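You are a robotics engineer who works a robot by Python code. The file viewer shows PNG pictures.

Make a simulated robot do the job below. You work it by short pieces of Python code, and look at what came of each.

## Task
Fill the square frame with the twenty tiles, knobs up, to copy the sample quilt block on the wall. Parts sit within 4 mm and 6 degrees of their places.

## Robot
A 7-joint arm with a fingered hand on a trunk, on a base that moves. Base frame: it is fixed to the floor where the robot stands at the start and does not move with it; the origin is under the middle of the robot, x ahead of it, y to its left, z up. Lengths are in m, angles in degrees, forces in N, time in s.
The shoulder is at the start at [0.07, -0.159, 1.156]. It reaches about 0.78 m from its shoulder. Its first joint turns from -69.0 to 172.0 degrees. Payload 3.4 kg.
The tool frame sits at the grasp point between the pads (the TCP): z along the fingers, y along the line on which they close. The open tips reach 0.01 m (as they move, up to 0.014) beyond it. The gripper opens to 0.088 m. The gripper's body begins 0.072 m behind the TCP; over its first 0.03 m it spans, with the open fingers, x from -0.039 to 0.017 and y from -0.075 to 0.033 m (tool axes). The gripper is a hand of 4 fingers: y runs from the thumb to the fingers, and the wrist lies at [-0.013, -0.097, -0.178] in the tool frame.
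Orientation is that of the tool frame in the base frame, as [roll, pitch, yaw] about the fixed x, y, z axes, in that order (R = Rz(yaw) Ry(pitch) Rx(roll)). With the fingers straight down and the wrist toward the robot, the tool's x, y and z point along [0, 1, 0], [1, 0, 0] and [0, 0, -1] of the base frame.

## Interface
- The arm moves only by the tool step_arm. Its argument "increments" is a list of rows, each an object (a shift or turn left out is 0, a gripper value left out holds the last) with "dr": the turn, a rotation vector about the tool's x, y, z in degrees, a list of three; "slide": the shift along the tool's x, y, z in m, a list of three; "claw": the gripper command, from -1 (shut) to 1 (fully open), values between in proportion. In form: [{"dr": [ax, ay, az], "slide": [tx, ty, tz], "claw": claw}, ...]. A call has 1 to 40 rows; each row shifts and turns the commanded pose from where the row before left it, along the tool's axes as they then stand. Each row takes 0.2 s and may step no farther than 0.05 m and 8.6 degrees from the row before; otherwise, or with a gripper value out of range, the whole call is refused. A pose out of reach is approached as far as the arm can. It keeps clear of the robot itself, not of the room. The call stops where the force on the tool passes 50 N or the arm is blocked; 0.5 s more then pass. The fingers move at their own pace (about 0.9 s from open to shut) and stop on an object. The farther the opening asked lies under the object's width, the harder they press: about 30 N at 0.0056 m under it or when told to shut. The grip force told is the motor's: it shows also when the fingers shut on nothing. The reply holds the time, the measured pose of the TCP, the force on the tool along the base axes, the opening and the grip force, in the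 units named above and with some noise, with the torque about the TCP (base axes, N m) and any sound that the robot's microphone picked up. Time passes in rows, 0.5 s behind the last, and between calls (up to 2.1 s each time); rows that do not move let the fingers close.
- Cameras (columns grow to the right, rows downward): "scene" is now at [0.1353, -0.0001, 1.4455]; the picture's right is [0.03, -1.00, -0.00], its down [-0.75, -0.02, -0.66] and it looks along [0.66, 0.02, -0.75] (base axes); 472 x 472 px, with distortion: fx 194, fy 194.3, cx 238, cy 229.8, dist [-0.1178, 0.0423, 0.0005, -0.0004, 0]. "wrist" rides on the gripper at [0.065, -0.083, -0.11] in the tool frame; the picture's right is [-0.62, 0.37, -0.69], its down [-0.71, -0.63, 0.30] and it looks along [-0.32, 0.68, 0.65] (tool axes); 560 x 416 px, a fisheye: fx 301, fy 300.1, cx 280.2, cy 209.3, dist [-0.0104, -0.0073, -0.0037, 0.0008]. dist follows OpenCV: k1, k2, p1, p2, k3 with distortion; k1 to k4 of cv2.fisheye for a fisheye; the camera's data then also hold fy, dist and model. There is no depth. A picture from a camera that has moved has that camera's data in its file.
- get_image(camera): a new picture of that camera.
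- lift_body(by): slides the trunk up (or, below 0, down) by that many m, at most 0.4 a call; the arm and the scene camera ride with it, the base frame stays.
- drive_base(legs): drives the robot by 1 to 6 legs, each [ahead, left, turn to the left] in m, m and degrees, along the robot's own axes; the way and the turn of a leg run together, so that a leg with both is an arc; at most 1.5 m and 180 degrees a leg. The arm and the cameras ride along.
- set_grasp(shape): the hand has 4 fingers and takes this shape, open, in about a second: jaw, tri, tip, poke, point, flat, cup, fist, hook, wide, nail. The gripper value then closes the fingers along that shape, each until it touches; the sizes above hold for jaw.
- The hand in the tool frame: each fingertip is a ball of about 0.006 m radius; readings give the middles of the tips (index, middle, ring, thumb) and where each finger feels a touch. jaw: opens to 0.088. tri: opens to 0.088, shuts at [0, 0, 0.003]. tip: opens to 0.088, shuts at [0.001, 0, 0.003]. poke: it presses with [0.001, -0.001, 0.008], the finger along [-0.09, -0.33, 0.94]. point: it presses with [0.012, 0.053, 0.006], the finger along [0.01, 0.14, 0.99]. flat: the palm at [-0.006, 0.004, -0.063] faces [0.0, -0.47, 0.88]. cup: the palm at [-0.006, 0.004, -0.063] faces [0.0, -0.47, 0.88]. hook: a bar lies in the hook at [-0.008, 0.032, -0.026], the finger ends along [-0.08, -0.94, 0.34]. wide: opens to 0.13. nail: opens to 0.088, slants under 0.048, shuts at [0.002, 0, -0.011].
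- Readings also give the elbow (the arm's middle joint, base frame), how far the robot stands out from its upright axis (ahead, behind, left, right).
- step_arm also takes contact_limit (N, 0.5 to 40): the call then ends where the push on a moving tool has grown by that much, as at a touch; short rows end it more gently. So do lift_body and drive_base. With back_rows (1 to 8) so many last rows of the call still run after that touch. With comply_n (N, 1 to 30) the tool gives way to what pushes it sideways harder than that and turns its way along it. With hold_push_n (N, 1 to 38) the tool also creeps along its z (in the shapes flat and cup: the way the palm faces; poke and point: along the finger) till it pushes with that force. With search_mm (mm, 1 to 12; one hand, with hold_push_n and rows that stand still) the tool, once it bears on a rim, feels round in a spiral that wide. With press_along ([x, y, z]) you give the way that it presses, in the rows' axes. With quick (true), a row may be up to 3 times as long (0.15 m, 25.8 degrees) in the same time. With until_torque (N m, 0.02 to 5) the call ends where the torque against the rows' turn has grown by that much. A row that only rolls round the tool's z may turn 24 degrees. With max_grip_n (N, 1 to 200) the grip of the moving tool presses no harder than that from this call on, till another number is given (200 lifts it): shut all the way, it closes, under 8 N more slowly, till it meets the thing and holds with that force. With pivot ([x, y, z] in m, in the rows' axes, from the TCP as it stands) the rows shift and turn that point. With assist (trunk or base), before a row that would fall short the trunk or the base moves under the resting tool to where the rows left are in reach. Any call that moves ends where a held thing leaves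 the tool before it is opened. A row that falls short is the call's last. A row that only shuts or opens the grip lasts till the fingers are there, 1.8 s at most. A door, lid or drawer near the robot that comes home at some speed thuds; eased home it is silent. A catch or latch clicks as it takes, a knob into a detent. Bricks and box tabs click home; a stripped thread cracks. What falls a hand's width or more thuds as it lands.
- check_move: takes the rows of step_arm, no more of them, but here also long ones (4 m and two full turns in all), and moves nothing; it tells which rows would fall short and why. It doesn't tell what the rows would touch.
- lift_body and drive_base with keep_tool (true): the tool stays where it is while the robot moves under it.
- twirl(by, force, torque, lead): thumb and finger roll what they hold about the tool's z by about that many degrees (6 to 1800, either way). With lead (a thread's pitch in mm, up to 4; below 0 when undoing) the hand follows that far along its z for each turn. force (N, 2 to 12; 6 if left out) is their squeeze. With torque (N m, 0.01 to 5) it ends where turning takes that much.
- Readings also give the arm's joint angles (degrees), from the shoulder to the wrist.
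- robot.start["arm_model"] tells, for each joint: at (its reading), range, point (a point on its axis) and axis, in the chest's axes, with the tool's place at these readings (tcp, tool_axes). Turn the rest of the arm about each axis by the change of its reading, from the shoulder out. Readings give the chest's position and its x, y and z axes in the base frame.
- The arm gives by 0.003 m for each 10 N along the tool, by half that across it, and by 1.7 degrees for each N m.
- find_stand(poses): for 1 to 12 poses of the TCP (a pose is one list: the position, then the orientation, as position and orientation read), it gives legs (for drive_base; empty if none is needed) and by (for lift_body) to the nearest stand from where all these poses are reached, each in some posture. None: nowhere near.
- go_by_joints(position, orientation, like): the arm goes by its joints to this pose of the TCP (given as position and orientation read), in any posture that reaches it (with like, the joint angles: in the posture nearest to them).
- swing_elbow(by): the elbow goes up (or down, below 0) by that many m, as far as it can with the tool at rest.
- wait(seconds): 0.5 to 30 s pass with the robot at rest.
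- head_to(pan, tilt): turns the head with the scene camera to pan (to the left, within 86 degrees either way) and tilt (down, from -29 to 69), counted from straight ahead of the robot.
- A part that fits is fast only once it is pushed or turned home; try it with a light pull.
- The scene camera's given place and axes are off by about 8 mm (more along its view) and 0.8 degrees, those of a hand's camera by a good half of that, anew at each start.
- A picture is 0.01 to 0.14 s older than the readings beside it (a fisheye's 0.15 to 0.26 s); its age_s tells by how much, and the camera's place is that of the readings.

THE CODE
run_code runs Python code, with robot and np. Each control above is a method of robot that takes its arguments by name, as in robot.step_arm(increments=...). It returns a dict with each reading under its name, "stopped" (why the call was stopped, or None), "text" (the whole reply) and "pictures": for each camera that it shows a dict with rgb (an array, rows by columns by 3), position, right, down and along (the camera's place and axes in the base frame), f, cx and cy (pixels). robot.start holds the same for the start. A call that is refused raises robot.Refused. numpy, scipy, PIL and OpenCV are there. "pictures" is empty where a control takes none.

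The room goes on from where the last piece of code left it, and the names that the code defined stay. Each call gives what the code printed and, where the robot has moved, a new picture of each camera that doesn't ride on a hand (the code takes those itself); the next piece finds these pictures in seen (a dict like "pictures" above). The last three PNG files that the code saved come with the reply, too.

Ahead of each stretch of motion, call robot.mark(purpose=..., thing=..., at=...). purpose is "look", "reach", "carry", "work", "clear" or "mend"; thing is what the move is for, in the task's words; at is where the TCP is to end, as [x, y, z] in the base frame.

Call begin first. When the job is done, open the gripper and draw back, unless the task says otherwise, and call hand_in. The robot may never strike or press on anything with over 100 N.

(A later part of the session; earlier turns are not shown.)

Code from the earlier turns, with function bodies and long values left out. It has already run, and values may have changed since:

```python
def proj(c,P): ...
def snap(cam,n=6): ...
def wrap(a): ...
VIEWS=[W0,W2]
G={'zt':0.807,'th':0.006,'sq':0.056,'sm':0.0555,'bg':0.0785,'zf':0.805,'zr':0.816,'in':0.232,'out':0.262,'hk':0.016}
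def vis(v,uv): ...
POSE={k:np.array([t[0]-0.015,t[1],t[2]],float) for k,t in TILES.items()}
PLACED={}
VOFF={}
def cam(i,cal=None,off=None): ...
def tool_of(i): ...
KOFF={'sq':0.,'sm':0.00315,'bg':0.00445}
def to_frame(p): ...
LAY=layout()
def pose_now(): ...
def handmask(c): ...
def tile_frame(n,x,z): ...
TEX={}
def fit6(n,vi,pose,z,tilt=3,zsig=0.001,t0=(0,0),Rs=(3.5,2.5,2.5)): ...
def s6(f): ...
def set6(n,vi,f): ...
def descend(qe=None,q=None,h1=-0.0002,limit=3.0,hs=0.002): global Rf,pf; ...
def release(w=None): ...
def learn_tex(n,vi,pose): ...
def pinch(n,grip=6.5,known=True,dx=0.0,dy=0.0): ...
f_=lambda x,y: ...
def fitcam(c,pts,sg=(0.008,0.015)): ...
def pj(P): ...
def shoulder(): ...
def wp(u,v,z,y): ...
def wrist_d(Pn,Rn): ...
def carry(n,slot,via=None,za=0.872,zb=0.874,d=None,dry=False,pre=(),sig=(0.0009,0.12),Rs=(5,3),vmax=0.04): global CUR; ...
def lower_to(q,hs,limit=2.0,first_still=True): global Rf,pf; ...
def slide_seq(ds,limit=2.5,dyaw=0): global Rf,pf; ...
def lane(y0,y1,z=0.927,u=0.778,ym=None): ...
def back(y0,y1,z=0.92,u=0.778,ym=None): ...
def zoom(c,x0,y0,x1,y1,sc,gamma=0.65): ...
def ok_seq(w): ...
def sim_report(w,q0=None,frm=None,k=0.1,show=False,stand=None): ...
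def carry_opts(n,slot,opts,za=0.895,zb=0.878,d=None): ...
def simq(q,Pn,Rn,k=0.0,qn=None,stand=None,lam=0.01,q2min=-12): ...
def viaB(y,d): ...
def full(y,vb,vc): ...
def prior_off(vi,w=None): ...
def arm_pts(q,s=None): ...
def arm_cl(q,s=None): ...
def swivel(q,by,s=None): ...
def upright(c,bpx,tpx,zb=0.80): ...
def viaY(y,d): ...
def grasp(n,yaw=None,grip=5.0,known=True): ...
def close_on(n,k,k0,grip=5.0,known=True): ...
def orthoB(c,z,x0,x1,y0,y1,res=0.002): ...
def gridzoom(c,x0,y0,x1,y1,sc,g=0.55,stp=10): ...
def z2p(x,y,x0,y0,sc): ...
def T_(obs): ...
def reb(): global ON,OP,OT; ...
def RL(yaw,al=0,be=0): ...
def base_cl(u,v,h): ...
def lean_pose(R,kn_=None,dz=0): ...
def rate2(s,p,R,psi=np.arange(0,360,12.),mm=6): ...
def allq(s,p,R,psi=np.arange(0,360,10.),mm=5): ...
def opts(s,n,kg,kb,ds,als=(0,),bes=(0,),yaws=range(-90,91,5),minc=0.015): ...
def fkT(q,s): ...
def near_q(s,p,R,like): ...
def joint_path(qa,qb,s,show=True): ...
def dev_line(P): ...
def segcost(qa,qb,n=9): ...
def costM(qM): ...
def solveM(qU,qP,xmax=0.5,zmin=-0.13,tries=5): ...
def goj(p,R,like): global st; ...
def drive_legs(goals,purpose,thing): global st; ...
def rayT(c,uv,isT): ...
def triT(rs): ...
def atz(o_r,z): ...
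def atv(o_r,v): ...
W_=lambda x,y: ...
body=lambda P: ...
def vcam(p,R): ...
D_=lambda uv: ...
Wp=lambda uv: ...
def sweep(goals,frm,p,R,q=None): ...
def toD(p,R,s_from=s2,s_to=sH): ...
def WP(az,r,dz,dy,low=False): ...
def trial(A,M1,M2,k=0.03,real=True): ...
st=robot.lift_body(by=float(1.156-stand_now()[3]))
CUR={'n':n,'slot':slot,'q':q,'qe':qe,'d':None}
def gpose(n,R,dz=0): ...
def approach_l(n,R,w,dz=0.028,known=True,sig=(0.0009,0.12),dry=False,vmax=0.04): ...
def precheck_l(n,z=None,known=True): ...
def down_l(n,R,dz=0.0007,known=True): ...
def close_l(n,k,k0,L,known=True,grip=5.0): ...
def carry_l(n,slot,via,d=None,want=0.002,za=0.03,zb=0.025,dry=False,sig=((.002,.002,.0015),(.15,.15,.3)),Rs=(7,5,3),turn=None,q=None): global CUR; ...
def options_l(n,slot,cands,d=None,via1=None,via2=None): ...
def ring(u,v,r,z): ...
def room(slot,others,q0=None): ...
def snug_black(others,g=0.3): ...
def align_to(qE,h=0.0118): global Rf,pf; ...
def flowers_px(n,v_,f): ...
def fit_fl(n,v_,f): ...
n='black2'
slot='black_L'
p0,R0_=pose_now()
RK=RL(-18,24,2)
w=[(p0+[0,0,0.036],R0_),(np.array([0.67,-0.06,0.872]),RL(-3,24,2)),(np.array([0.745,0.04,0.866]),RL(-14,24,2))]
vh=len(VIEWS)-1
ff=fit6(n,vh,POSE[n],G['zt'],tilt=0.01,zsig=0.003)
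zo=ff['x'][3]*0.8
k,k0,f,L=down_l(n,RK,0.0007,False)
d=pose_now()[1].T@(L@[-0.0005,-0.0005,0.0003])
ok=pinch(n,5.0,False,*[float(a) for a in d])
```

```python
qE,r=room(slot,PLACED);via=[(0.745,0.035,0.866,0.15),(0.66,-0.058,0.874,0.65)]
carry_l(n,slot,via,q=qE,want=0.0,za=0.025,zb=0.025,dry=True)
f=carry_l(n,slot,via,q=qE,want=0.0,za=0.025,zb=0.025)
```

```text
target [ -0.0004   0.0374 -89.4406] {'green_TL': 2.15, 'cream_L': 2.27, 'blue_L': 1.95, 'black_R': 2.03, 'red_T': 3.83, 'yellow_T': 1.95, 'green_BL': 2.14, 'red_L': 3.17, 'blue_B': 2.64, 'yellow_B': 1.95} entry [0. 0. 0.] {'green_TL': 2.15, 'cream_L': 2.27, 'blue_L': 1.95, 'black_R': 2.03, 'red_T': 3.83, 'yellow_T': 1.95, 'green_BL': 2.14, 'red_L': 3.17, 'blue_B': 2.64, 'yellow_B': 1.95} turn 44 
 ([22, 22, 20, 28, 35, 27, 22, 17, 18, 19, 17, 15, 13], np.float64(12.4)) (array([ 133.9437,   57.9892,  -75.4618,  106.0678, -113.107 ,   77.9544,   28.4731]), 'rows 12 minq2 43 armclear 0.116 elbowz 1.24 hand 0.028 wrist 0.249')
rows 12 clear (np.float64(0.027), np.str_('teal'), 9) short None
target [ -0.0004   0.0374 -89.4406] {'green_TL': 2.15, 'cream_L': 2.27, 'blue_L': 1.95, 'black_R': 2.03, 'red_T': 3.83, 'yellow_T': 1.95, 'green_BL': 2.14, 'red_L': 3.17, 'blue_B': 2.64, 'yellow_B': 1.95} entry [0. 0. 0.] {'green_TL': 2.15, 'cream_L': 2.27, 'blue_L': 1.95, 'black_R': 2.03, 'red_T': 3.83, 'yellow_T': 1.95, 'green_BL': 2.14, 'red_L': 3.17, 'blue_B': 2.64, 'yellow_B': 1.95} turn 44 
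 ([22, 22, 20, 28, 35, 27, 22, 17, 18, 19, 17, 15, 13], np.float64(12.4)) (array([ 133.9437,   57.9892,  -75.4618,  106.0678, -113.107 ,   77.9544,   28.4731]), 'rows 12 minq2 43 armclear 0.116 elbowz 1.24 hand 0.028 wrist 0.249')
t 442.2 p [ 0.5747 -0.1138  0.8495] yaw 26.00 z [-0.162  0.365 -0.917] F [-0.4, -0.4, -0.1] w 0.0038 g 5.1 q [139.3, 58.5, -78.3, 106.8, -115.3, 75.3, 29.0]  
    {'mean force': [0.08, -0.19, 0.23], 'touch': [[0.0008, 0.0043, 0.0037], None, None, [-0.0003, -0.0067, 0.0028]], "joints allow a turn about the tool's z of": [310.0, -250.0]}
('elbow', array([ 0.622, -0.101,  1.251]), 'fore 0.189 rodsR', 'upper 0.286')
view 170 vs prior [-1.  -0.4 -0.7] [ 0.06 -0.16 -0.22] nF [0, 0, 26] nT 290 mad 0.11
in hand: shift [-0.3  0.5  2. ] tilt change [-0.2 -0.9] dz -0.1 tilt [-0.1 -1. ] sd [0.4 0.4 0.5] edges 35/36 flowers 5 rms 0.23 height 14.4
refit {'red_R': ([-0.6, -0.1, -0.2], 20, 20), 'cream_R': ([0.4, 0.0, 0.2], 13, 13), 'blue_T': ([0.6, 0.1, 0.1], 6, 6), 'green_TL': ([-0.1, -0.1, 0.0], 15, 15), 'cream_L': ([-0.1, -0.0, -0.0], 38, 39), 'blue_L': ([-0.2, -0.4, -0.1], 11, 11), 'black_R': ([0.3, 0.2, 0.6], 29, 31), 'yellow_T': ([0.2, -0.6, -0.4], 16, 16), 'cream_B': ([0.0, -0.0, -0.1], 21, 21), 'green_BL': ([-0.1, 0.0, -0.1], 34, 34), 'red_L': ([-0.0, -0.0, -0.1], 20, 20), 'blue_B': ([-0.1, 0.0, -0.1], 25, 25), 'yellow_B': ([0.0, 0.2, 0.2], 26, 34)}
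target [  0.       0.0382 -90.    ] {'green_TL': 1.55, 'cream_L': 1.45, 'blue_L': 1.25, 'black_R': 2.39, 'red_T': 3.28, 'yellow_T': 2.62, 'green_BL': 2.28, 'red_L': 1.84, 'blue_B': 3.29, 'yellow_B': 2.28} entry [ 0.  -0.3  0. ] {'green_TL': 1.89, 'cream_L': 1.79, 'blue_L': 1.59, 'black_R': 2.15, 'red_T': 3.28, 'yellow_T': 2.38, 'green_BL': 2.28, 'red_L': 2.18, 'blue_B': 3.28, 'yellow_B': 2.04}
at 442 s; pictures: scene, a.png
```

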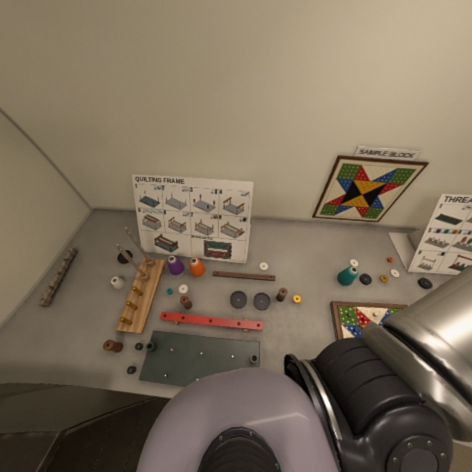

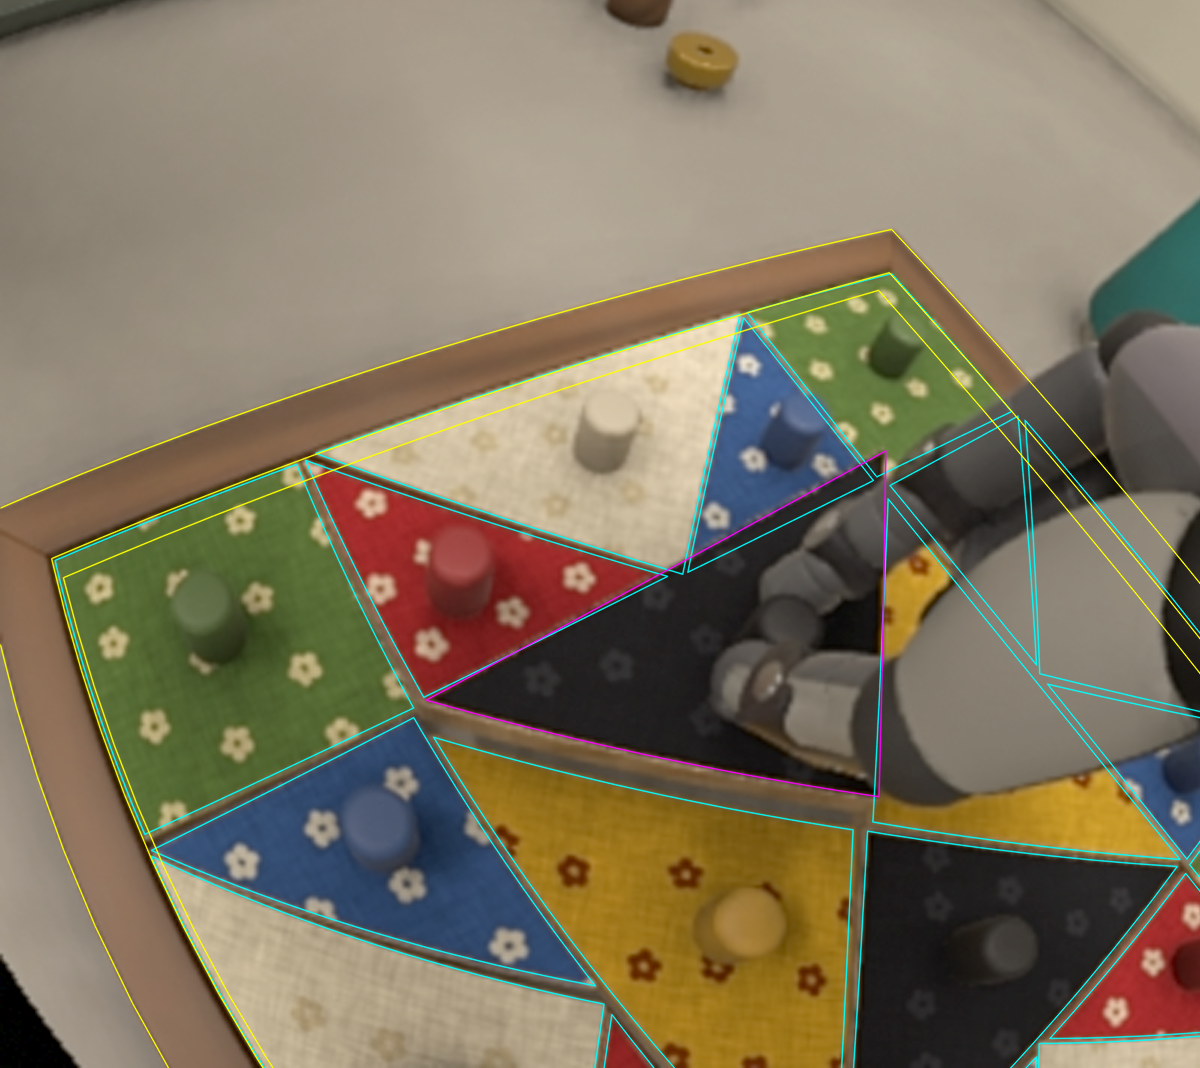

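```python
PLACED['blue_L']=np.array([0.0385,0.0769,-45.0]);KEEP={k:PLACED[k].copy() for k in('blue_L','red_L','yellow_T','cream_L')}
qE,r=room(slot,PLACED);print((qE-LAY[slot])*[1000,1000,1],r)
f,qE=align_to(qE);PLACED.update(KEEP);qE,r=room(slot,PLACED);vi=len(VIEWS)-1
x,hz,rms,sd=fit_fl(n,vi,f);print('flowers only: off',(wrap(to_frame(x[:3])-qE)*[1000,1000,1]).round(2),'tilt',x[4:].round(1),'heights',hz.round(1),round(rms,3),sd.round(1),'room',r)
```

```text
[ 0.4852 -0.7225  0.2712] 2.0060304903551165
t 443.2 p [ 0.5782 -0.1153  0.8468] yaw 24.08 z [-0.161  0.372 -0.914] F [1.0, -0.2, 0.1] w 0.0052 g 4.9 q [139.1, 58.6, -77.7, 106.7, -114.2, 74.6, 30.8]  
    {'mean force': [0.29, 0.26, 0.03], 'touch': [[-0.0001, 0.0053, 0.0041], None, None, [0.0012, -0.0072, 0.0026]], "joints allow a turn about the tool's z of": [310.0, -250.0]}
view 171 vs prior [ 0.2 -0.2 -0. ] [-0.03 -0.16 -0.07] nF [0, 0, 24] nT 295 mad 0.06
in hand: shift [ 1.   0.2 -6.9] tilt change [-1.1  2.6] dz -0.0 tilt [-1.2  2.4] sd [0.4 0.3 0.4] edges 31/32 flowers 5 rms 0.13 height 11.8
refit {'red_R': ([-0.1, 0.1, 0.1], 21, 21), 'cream_R': ([0.3, -0.1, -0.1], 14, 14), 'green_TL': ([-0.1, 0.0, 0.0], 17, 17), 'cream_L': ([-0.1, 0.0, -0.0], 39, 40), 'blue_L': ([-0.2, -0.4, -0.1], 14, 14), 'black_R': ([-0.0, 0.1, 0.1], 31, 32), 'yellow_T': ([-0.0, 0.0, 0.0], 15, 15), 'cream_B': ([0.0, 0.0, -0.0], 20, 20), 'green_BL': ([0.0, -0.0, 0.1], 35, 35), 'red_L': ([0.0, -0.1, 0.0], 19, 19), 'blue_B': ([-0.0, 0.0, -0.0], 26, 26), 'yellow_B': ([-0.0, 0.0, -0.0], 25, 33)}
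target [  0.       0.0382 -90.    ] {'green_TL': 1.56, 'cream_L': 1.49, 'blue_L': 1.29, 'black_R': 2.29, 'red_T': 3.28, 'yellow_T': 2.59, 'green_BL': 2.22, 'red_L': 1.77, 'blue_B': 3.3, 'yellow_B': 2.29} entry [ 0.  -0.3  0. ] {'green_TL': 1.86, 'cream_L': 1.79, 'blue_L': 1.59, 'black_R': 2.07, 'red_T': 3.28, 'yellow_T': 2.37, 'green_BL': 2.22, 'red_L': 2.07, 'blue_B': 3.3, 'yellow_B': 2.08}
room 1.89 at [ 0.46 -0.9   0.3 ] off by [ 1.03 -0.08 -6.89] corner heights [12.7  9.2 13.5] {'cream_L': 2.27, 'blue_L': 2.21, 'black_R': 3.66, 'red_T': 0.12, 'yellow_T': -5.0, 'red_L': -3.48, 'yellow_B': -0.14}
flowers only: off [ 1.35 -0.13 -6.63] tilt [-0.9  3. ] heights [12.9  8.9 14.4] 0.058 [0.1 0.1 0.1 0.2 0.3 0.2] room 2.016184091745907
at 443 s; pictures: scene, a.png
```

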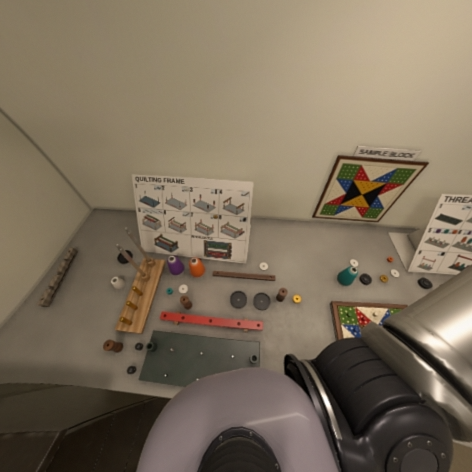

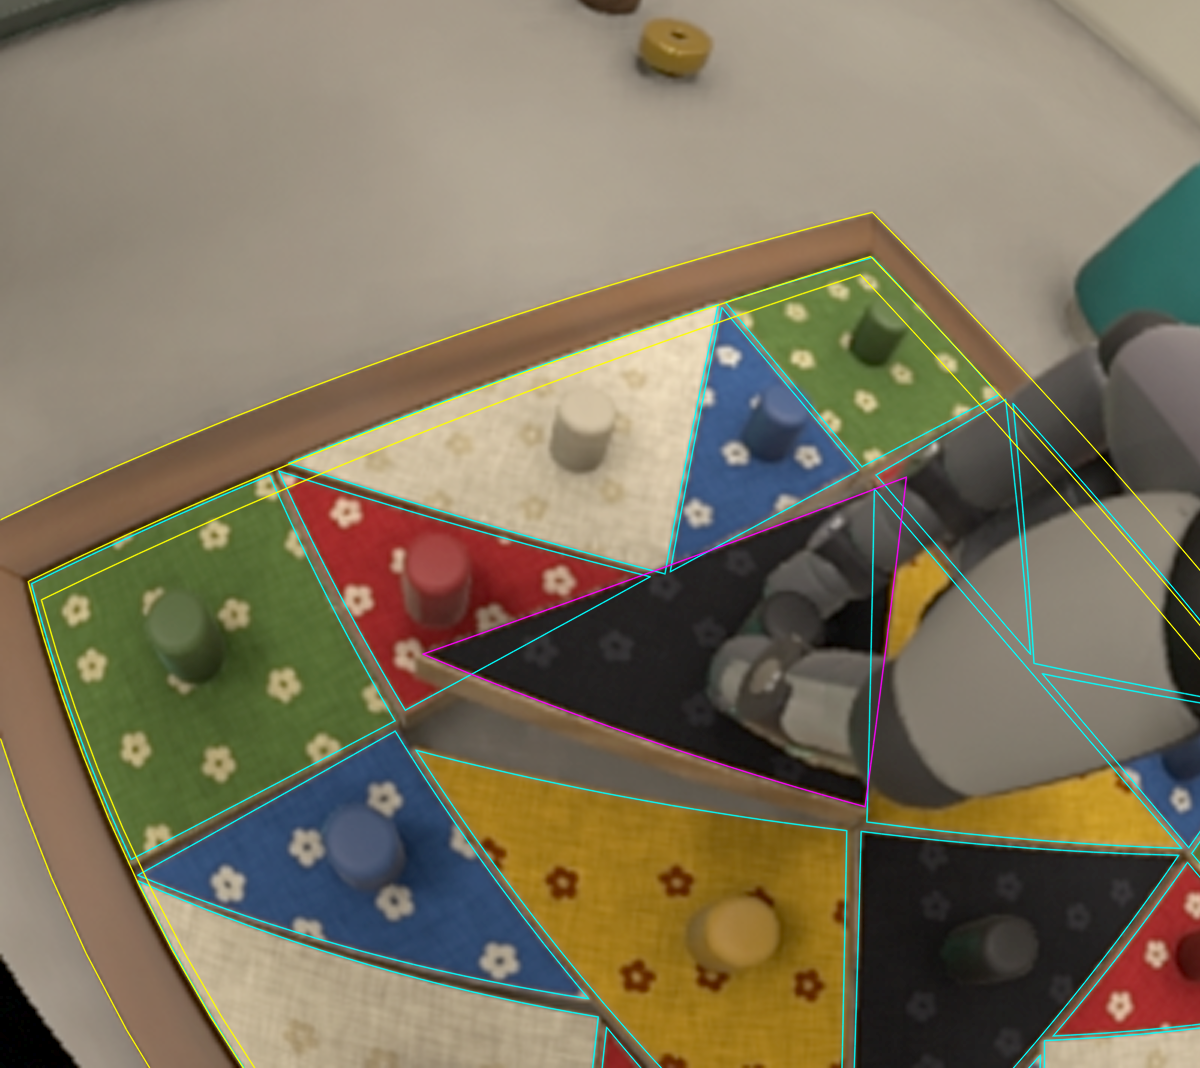

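```python
pt,Rt=tool_of(vi);print('knob in tool',(Rt.T@(f['o']+f['M']@[KOFF['bg'],0,0.01]-pt)*1000).round(1),st['fingertips'])
f,qE=align_to(qE,0.0122);PLACED.update(KEEP);qE,r=room(slot,PLACED);vi=len(VIEWS)-1
x,hz,rms,sd=fit_fl(n,vi,f);print('flowers only: off',(wrap(to_frame(x[:3])-qE)*[1000,1000,1]).round(2),'tilt',x[4:].round(1),'heights',hz.round(1),round(rms,3),sd.round(1),'room',r)
pt,Rt=tool_of(vi);print('knob in tool',(Rt.T@(f['o']+f['M']@[KOFF['bg'],0,0.01]-pt)*1000).round(1),st['fingertips'])
```

```text
knob in tool [-0.2 -0.6  2.7] [[0.0013, 0.0084, 0.0044], [-0.007, -0.0027, -0.0479], [-0.0227, -0.0035, -0.0542], [0.0019, -0.0114, 0.0032]]
t 444.9 p [ 0.5777 -0.1138  0.8464] yaw 31.29 z [-0.173  0.374 -0.911] F [0.0, -0.4, -0.6] w 0.0047 g 5.0 q [138.4, 59.8, -76.2, 103.3, -119.1, 76.9, 28.4]  
    {'mean force': [0.13, -0.41, -0.18], 'touch': [[0.0004, 0.0051, 0.004], None, None, [0.0012, -0.0076, 0.0034]], "joints allow a turn about the tool's z of": [320.0, -240.0]}
view 172 vs prior [-0.1 -0.1 -0.8] [ 0.06 -0.11  0.01] nF [0, 0, 24] nT 273 mad 0.06
in hand: shift [-0.1 -0.1  0.6] tilt change [ 0.1 -0.9] dz -0.3 tilt [ 0.3 -0.9] sd [0.4 0.3 0.4] edges 32/32 flowers 5 rms 0.18 height 11.3
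refit {'red_R': ([-0.1, -0.0, -0.1], 12, 12), 'green_TR': ([-0.2, -0.2, -0.0], 6, 6), 'blue_T': ([-0.0, 0.1, 0.0], 7, 7), 'green_TL': ([-0.0, 0.0, -0.0], 14, 14), 'cream_L': ([-0.1, 0.0, -0.0], 39, 39), 'blue_L': ([-0.2, -0.3, 0.0], 12, 12), 'black_R': ([0.0, 0.1, 0.0], 27, 29), 'yellow_T': ([0.0, -0.0, 0.1], 18, 18), 'cream_B': ([0.0, -0.0, -0.0], 24, 24), 'green_BL': ([-0.0, 0.0, -0.0], 35, 35), 'red_L': ([-0.0, 0.0, -0.0], 18, 18), 'blue_B': ([0.0, 0.1, 0.0], 26, 26), 'yellow_B': ([0.0, 0.0, 0.0], 26, 34)}
target [  0.       0.0382 -90.    ] {'green_TL': 1.61, 'cream_L': 1.47, 'blue_L': 1.36, 'black_R': 2.25, 'red_T': 3.28, 'yellow_T': 2.58, 'green_BL': 2.25, 'red_L': 1.89, 'blue_B': 3.27, 'yellow_B': 2.23} entry [-0.  -0.2  0. ] {'green_TL': 1.84, 'cream_L': 1.7, 'blue_L': 1.59, 'black_R': 2.09, 'red_T': 3.29, 'yellow_T': 2.42, 'green_BL': 2.24, 'red_L': 2.12, 'blue_B': 3.26, 'yellow_B': 2.06}
room 1.92 at [ 0.41 -0.57  0.04] off by [ 0.09 -0.3   1.12] corner heights [11.1 12.2 10.5] {'green_TL': 1.36, 'cream_L': 2.33, 'blue_L': 1.13, 'black_R': 2.28, 'red_T': 3.16, 'yellow_T': 1.91, 'green_BL': 2.87, 'red_L': 3.35, 'blue_B': 3.36, 'yellow_B': 2.47}
flowers only: off [-0.12 -0.3   1.29] tilt [ 0.6 -0.2] heights [11.  11.8 11.4] 0.055 [0.1 0.1 0.1 0.2 0.3 0.2] room 2.0173085544071805
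knob in tool [-0.4 -0.8  3. ] [[0.0013, 0.0084, 0.0044], [-0.007, -0.0027, -0.0479], [-0.0227, -0.0035, -0.0542], [0.0002, -0.0117, 0.0024]]
at 445 s; pictures: scene, a.png
```

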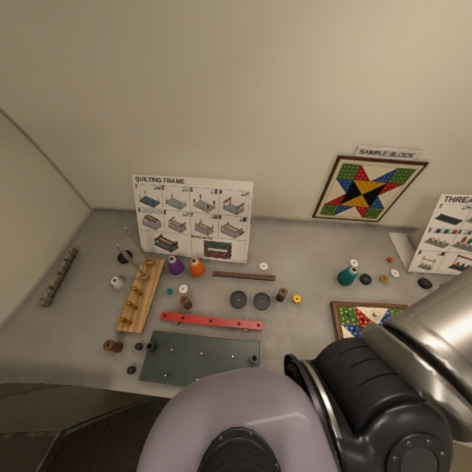

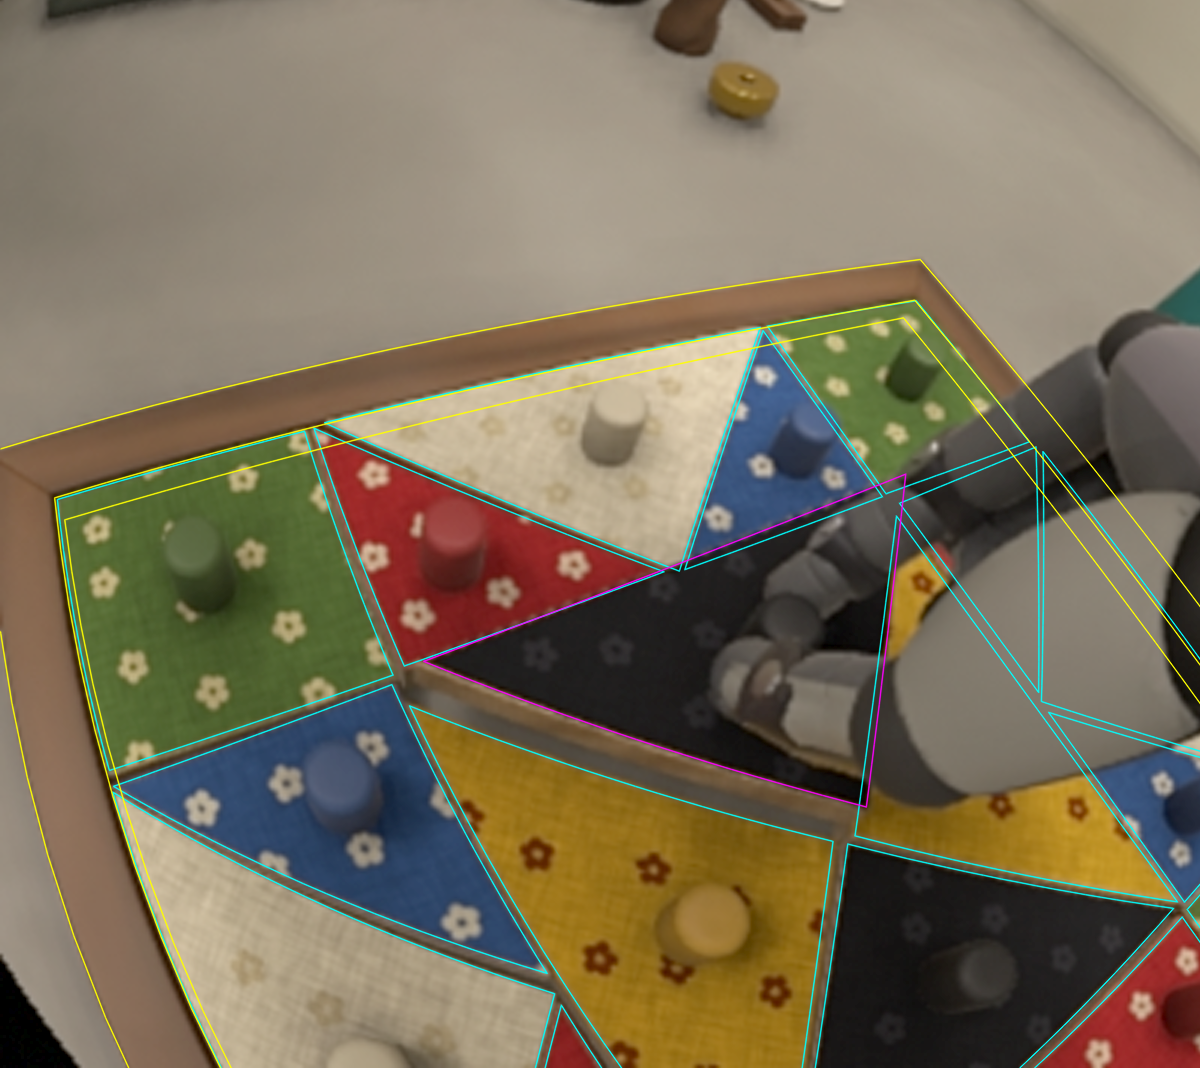

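```python
z_=f['o'][2]-f['x'][3];xm=(x+f['x'])/2;o_,M_=tile_frame(n,xm,z_);set6(n,vi,{'o':o_,'M':M_})
CUR['qe']=qE.copy();CUR['q']=qE.copy();f=descend(h1=0.0004,limit=2.5);vi=len(VIEWS)-1
x,hz,rms,sd=fit_fl(n,vi,f);print('flowers only: off',(wrap(to_frame(x[:3])-LAY[slot])*[1000,1000,1]).round(2),'tilt',x[4:].round(1),'heights',hz.round(1),round(rms,3))
```

```text
t 446.7 p [ 0.5763 -0.1144  0.8369] yaw 29.98 z [-0.172  0.371 -0.913] F [0.0, -0.3, 0.0] w 0.0059 g 5.1 q [137.9, 61.4, -74.9, 102.8, -118.1, 75.1, 28.7]  
    {'mean force': [-0.09, 0.24, -0.74], 'touch': [[0.0002, 0.0047, 0.0033], None, None, [-0.0001, -0.007, 0.0023]], "joints allow a turn about the tool's z of": [310.0, -240.0]}
view 173 vs prior [-0.5 -0.2  0.4] [ 0.03 -0.11 -0.15] nF [0, 0, 23] nT 269 mad 0.06
in hand: shift [ 0.2 -0.5  2.9] tilt change [-0.3 -1. ] dz -0.2 tilt [-0.3 -1. ] sd [0.4 0.4 0.5] edges 33/33 flowers 5 rms 0.17 height 0.8
tool err [-0.7 -0.3  0.7] corner heights [ 1.   1.6 -0.3] ERR [-0.31 -0.88  2.82] {'green_TL': 2.25, 'cream_L': 2.85, 'blue_L': 0.25, 'black_R': 2.47, 'yellow_T': 0.85, 'red_L': 3.95, 'blue_B': 2.44, 'yellow_B': 0.78}
flowers only: off [-0.14 -1.43  3.32] tilt [-0.6 -0.4] heights [1.8 1.5 0.9] 0.015
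at 447 s; pictures: scene, b.png
```

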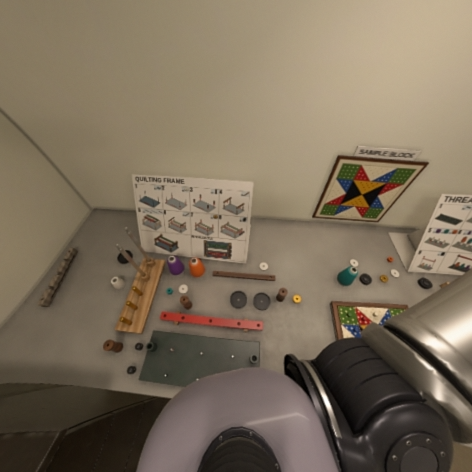

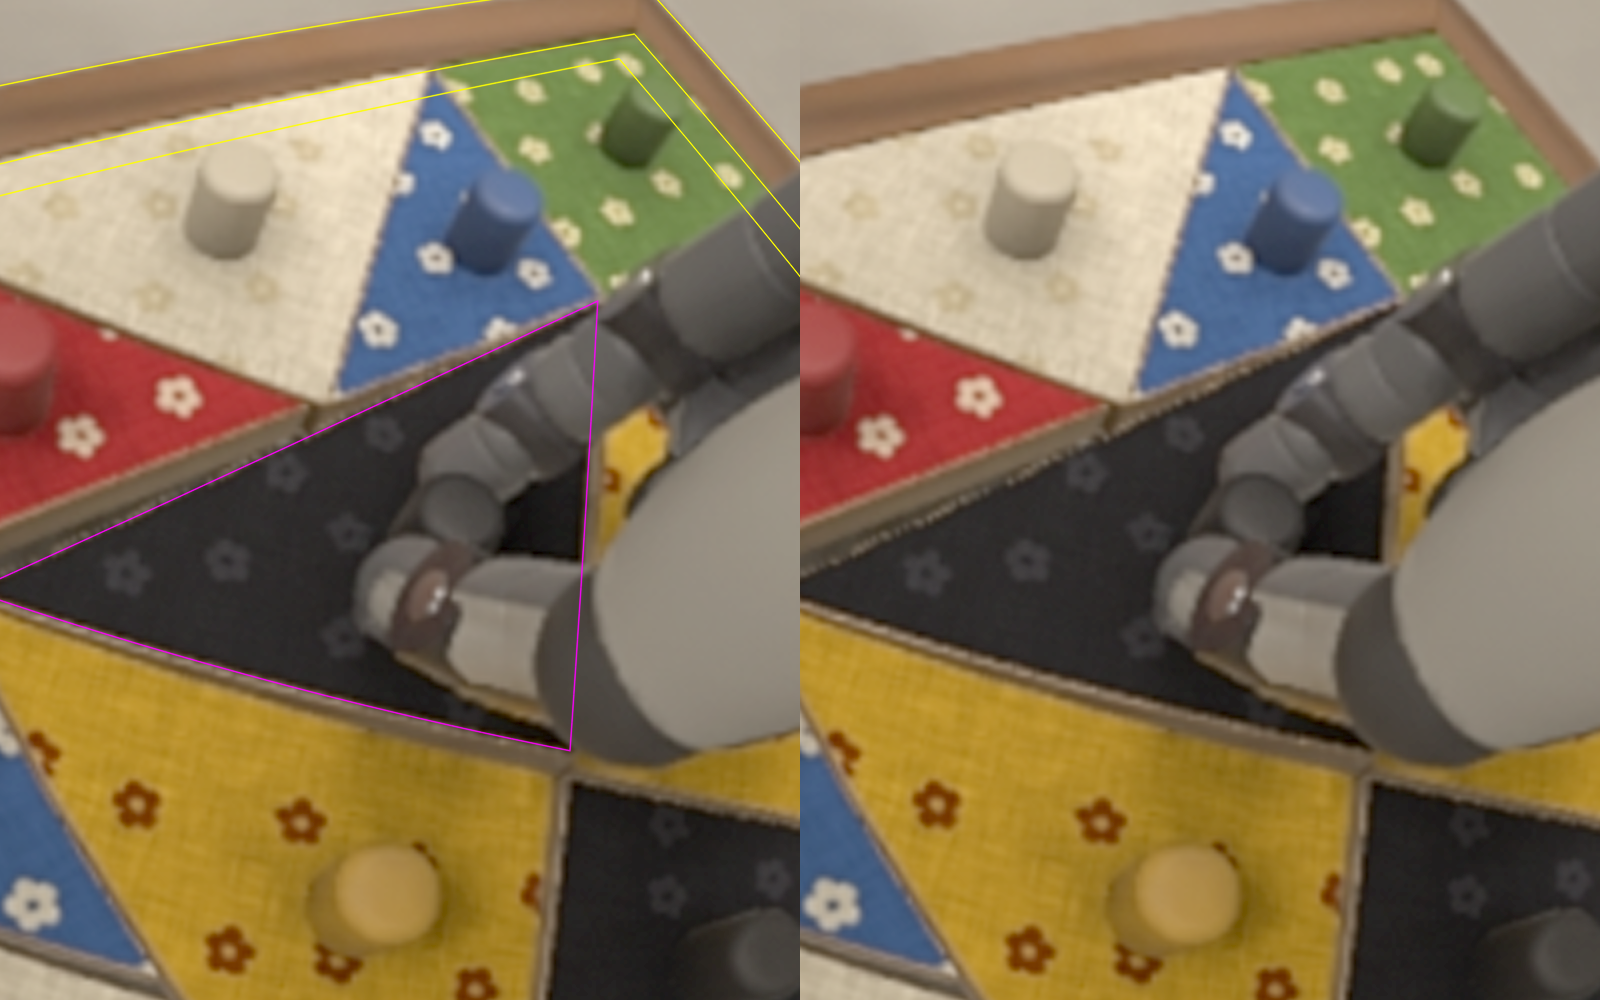

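```python
f=slide_seq([(0.1,0.6,0),(0.1,1.1,0),(0.1,1.1,-1.0)],dyaw=-3.0,limit=3.0);vi=len(VIEWS)-1
x,hz,rms,sd=fit_fl(n,vi,f);print('flowers only: off',(wrap(to_frame(x[:3])-LAY[slot])*[1000,1000,1]).round(2),'tilt',x[4:].round(1),'heights',hz.round(1),round(rms,3))
```

```text
t 447.8 p [ 0.5773 -0.1123  0.835 ] yaw 26.78 z [-0.152  0.381 -0.912] F [-0.2, 0.1, -0.3] w 0.0057 g 4.8 q [138.2, 61.6, -75.6, 103.9, -115.8, 75.2, 29.1]  
    {'mean force': [0.21, 0.03, -0.19], 'touch': [[0.0005, 0.0051, 0.0024], None, None, [-0.0007, -0.0065, 0.0024]], "joints allow a turn about the tool's z of": [310.0, -240.0]}
view 174 vs prior [ 0.2  0.1 -0. ] [ 0.11 -0.09 -0.11] nF [0, 0, 23] nT 270 mad 0.07
in hand: shift [-0.  -0.2  1.9] tilt change [-0.2  0.2] dz -0.1 tilt [-0.5 -0.8] sd [0.4 0.4 0.4] edges 33/33 flowers 5 rms 0.19 height -0.3
tool err [ 0.3  0.3 -0. ] corner heights [-0.   0.3 -1.2] ERR [0.31 0.35 1.56] {'green_TL': 1.17, 'cream_L': 1.68, 'blue_L': 0.22, 'black_R': 3.22, 'red_T': 3.84, 'yellow_T': 1.83, 'green_BL': 2.85, 'red_L': 2.73, 'blue_B': 3.48, 'yellow_B': 3.25}
flowers only: off [ 0.53 -0.1   1.98] tilt [-0.7 -0.7] heights [ 0.6  0.6 -0.7] 0.037
at 448 s; pictures: scene, b.png
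```

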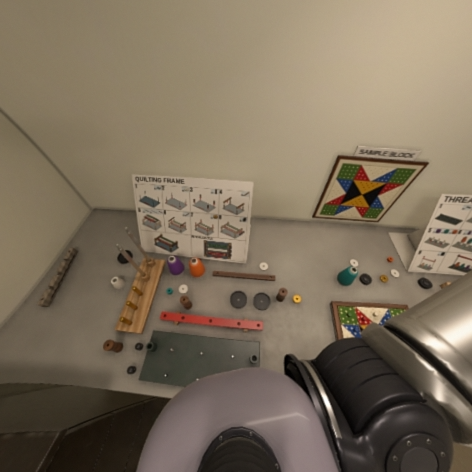

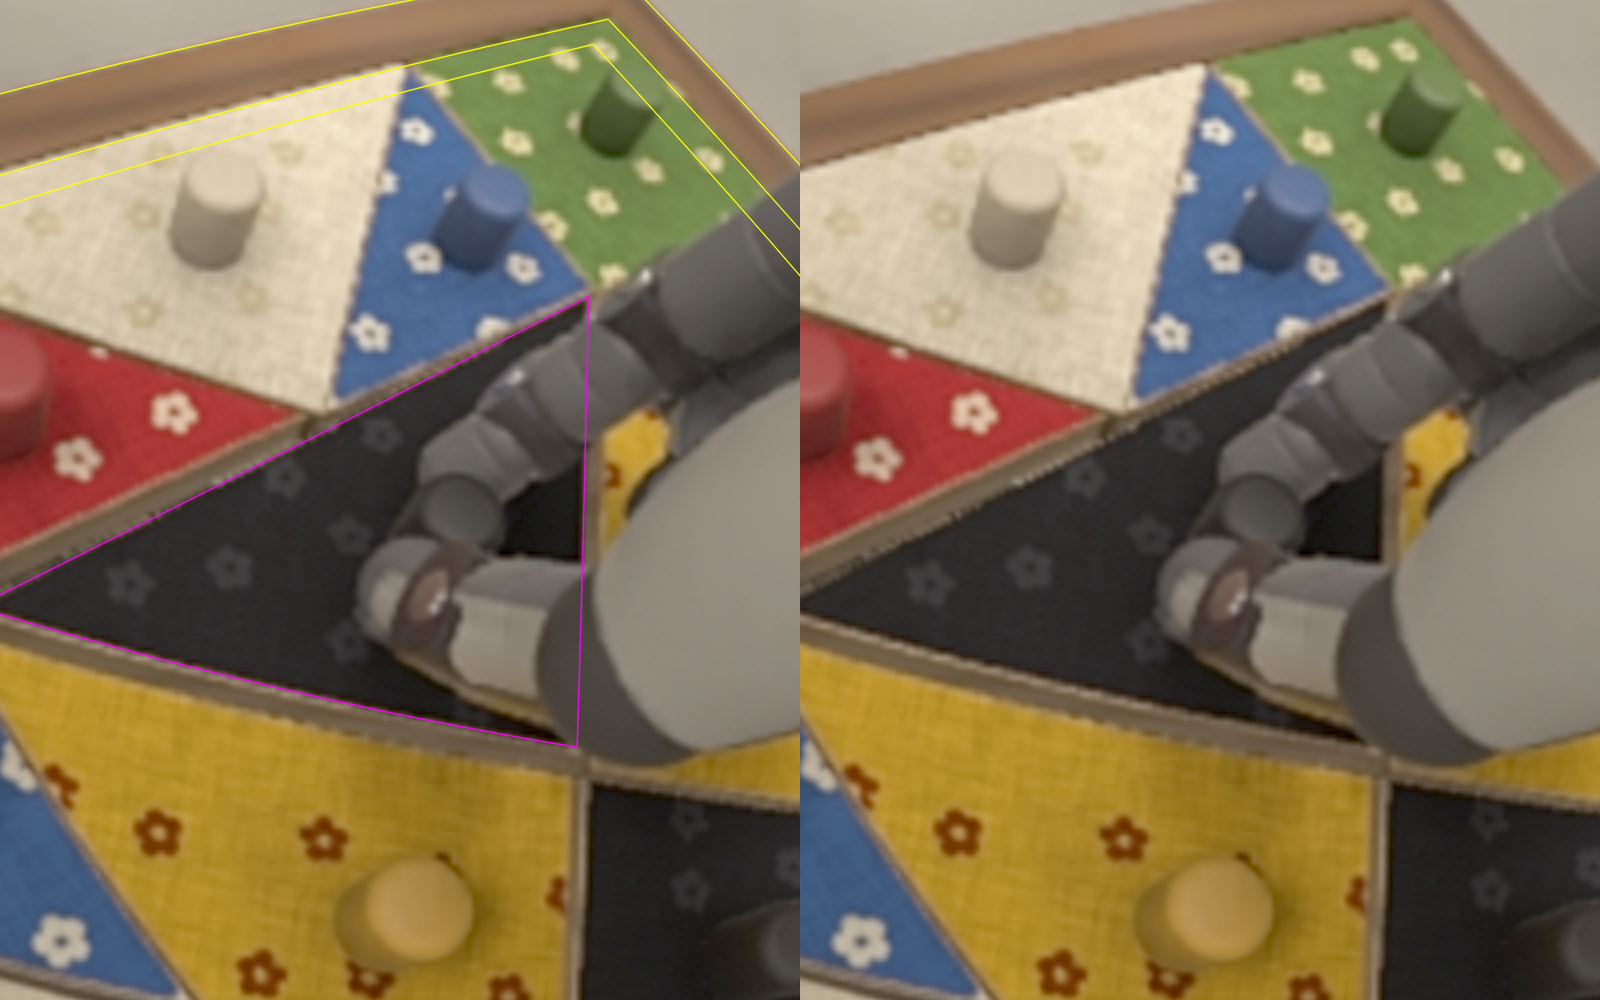

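```python
import inspect
print(pose_now())
print({k:(v if k not in('pictures','text') else None) for k,v in st.items()})
```

```text
(array([ 0.5766, -0.1129,  0.835 ]), array([[-0.4254,  0.8928, -0.1481],
       [ 0.8078,  0.4483,  0.3828],
       [ 0.4081,  0.0432, -0.9119]]))
{'stopped': None, 'text': None, 't': 447.8, 'position': [0.5876, 0.0245, 0.835], 'orientation': [177.5, -24.1, 131.2], 'force': [-0.2, 0.1, -0.3], 'mean force': [0.21, 0.03, -0.19], 'moment': [0.0, -0.02, 0.02], 'width': 0.0057, 'gripper_force': 4.8, 'shape': 'tip', 'fingertips': [[0.0013, 0.0084, 0.0044], [-0.007, -0.0027, -0.0479], [-0.0227, -0.0035, -0.0542], [0.0001, -0.0119, 0.0017]], 'touch': [[0.0005, 0.0051, 0.0024], None, None, [-0.0007, -0.0065, 0.0024]], 'joint angles': [138.2, 61.6, -75.6, 103.9, -115.8, 75.2, 29.1], 'elbow': [0.6269, 0.0385, 1.238], "joints allow a turn about the tool's z of": [310.0, -240.0], 'trunk travel left (down, up)': [-0.783, 0.057], 'robot x, y, heading': [0.3008, 0.3368, 28.3], 'stands out': [0.26, 0.254, 0.254, 0.574], 'chest position': [0.2988, 0.3346, 1.1608], 'chest axes': [[0.8807, 0.4737, 0.0003], [-0.4737, 0.8807, 0.002], [0.0006, -0.0019, 1.0]], 'head pan, tilt': [-10.0, 51.9], 'pictures': None}
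at 448 s; pictures: none, as the robot has not moved
```

```python
f=release(w=0.02)
print(st['width'],st['force'],st['fingertips'],st['touch'])
```

```text
t 449.3 p [ 0.5773 -0.1124  0.835 ] yaw 26.78 z [-0.152  0.381 -0.912] F [0.5, -0.3, -0.6] w 0.0225 g 0.0 q [138.1, 61.6, -75.6, 103.9, -115.8, 75.2, 29.1]  
    {'mean force': [-0.04, 0.2, -0.32], "joints allow a turn about the tool's z of": [310.0, -240.0]}
view 175 vs prior [-0.2 -0.   0.1] [ 0.07 -0.1  -0.11] nF [0, 0, 23] nT 262 mad 0.07
released ERR [-0.65  0.1   1.71] 26 / 26 flat? dz -0.5 tilt [-0.3 -0.9] sd [0.5 0.5 0.6] edges 27/27 flowers 4 rms 0.09 {'green_TL': 2.18, 'cream_L': 1.89, 'blue_L': 0.33, 'black_R': 2.45, 'yellow_T': 2.27, 'green_BL': 3.22, 'red_L': 2.95, 'blue_B': 2.47, 'yellow_B': 2.27} refit {'red_R': ([0.0, 0.1, 0.1], 23, 23), 'green_TL': ([0.1, -0.0, 0.1], 13, 13), 'cream_L': ([-0.1, -0.0, -0.1], 43, 44), 'blue_L': ([-0.3, -0.4, -0.1], 13, 13), 'black_R': ([-0.0, -0.0, 0.1], 24, 27), 'yellow_T': ([0.0, 0.1, -0.0], 12, 12), 'cream_B': ([0.0, 0.0, 0.0], 21, 21), 'green_BL': ([0.0, 0.0, -0.1], 35, 35), 'red_L': ([-0.0, 0.0, 0.1], 27, 27), 'blue_B': ([0.0, 0.0, 0.0], 27, 27), 'yellow_B': ([-0.1, -1.0, -0.1], 18, 18)}
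Traceback (most recent call last):
  File "code310", line 2, in <module>
    print(st['width'],st['force'],st['fingertips'],st['touch'])
                                                   ~~^^^^^^^^^
KeyError: 'touch'
at 449 s; pictures: scene, a.png
```

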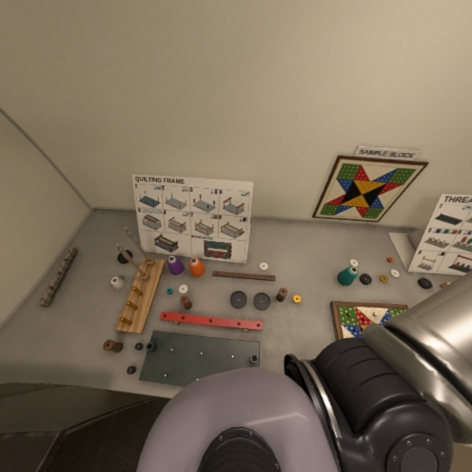

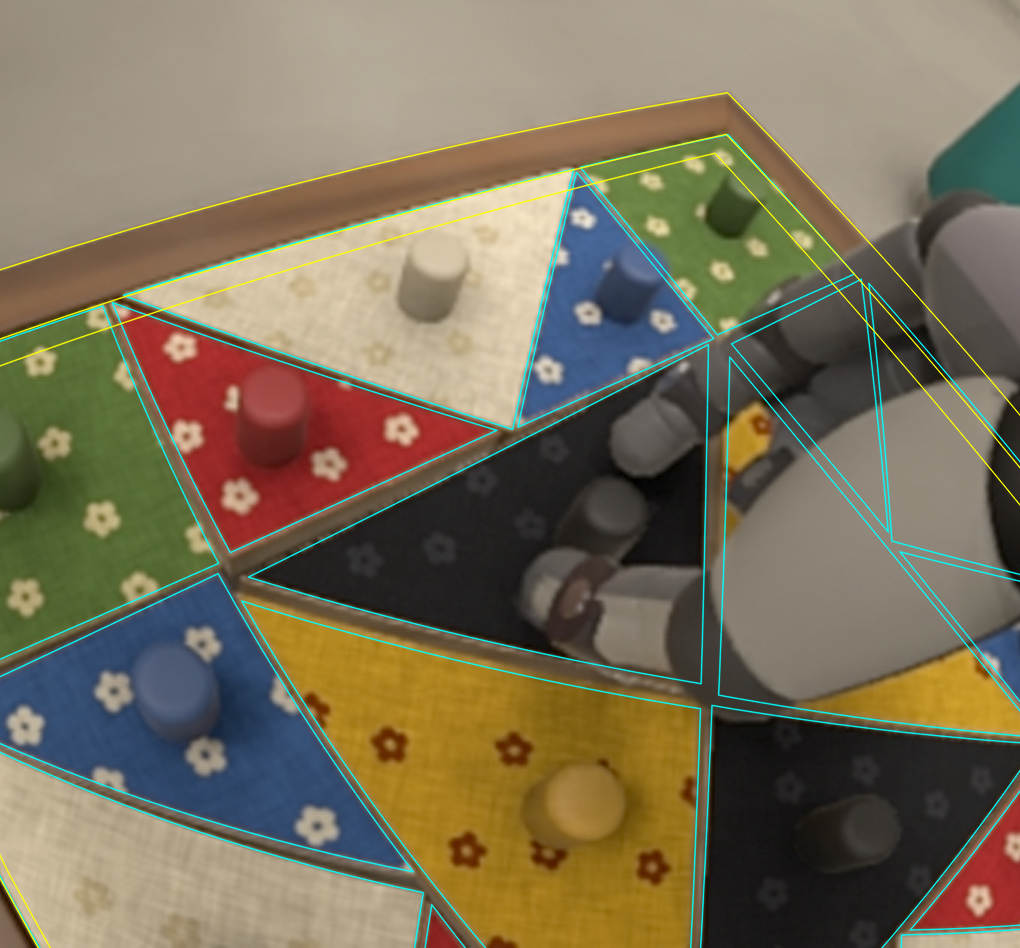

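```python
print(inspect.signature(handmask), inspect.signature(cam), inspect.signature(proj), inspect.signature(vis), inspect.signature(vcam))
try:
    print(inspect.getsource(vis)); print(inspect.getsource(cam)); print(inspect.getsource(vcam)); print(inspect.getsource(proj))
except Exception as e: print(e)
print(VIEWS[-1].keys())
snap('wrist') if False else None
from PIL import Image
Image.fromarray(VIEWS[-1]['rgb'].astype(np.uint8) if 'rgb' in VIEWS[-1] else np.zeros((4,4,3),np.uint8)).resize((1120,832)).save('b.png')
```

```text
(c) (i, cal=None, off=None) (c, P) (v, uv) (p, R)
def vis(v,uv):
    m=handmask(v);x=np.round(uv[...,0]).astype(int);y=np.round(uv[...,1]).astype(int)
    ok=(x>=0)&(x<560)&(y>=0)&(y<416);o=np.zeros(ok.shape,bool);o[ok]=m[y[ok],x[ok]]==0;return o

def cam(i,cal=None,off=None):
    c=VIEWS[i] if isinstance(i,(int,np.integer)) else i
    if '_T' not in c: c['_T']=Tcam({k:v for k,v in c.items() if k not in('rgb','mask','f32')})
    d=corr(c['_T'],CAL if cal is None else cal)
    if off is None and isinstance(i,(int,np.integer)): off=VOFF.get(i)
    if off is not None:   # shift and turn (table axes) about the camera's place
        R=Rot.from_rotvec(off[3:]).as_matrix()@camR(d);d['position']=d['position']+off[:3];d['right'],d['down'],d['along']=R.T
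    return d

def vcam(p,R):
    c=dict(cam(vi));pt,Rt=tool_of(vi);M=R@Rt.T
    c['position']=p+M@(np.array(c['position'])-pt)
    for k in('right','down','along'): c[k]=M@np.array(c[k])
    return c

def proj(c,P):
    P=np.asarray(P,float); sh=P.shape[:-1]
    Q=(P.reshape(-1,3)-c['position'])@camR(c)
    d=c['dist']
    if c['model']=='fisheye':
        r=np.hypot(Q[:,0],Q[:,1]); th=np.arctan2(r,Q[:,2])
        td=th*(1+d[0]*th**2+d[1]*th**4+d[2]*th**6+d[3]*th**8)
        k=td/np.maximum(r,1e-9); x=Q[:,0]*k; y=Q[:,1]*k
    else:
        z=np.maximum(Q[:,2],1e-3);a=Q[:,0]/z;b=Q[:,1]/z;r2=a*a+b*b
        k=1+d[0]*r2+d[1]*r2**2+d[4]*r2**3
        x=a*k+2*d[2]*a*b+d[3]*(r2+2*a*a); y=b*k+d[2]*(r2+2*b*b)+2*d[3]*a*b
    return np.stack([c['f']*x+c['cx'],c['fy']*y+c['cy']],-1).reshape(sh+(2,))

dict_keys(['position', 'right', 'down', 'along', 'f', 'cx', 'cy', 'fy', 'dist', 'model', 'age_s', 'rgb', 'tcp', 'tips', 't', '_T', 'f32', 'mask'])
at 449 s; pictures: b.png
```

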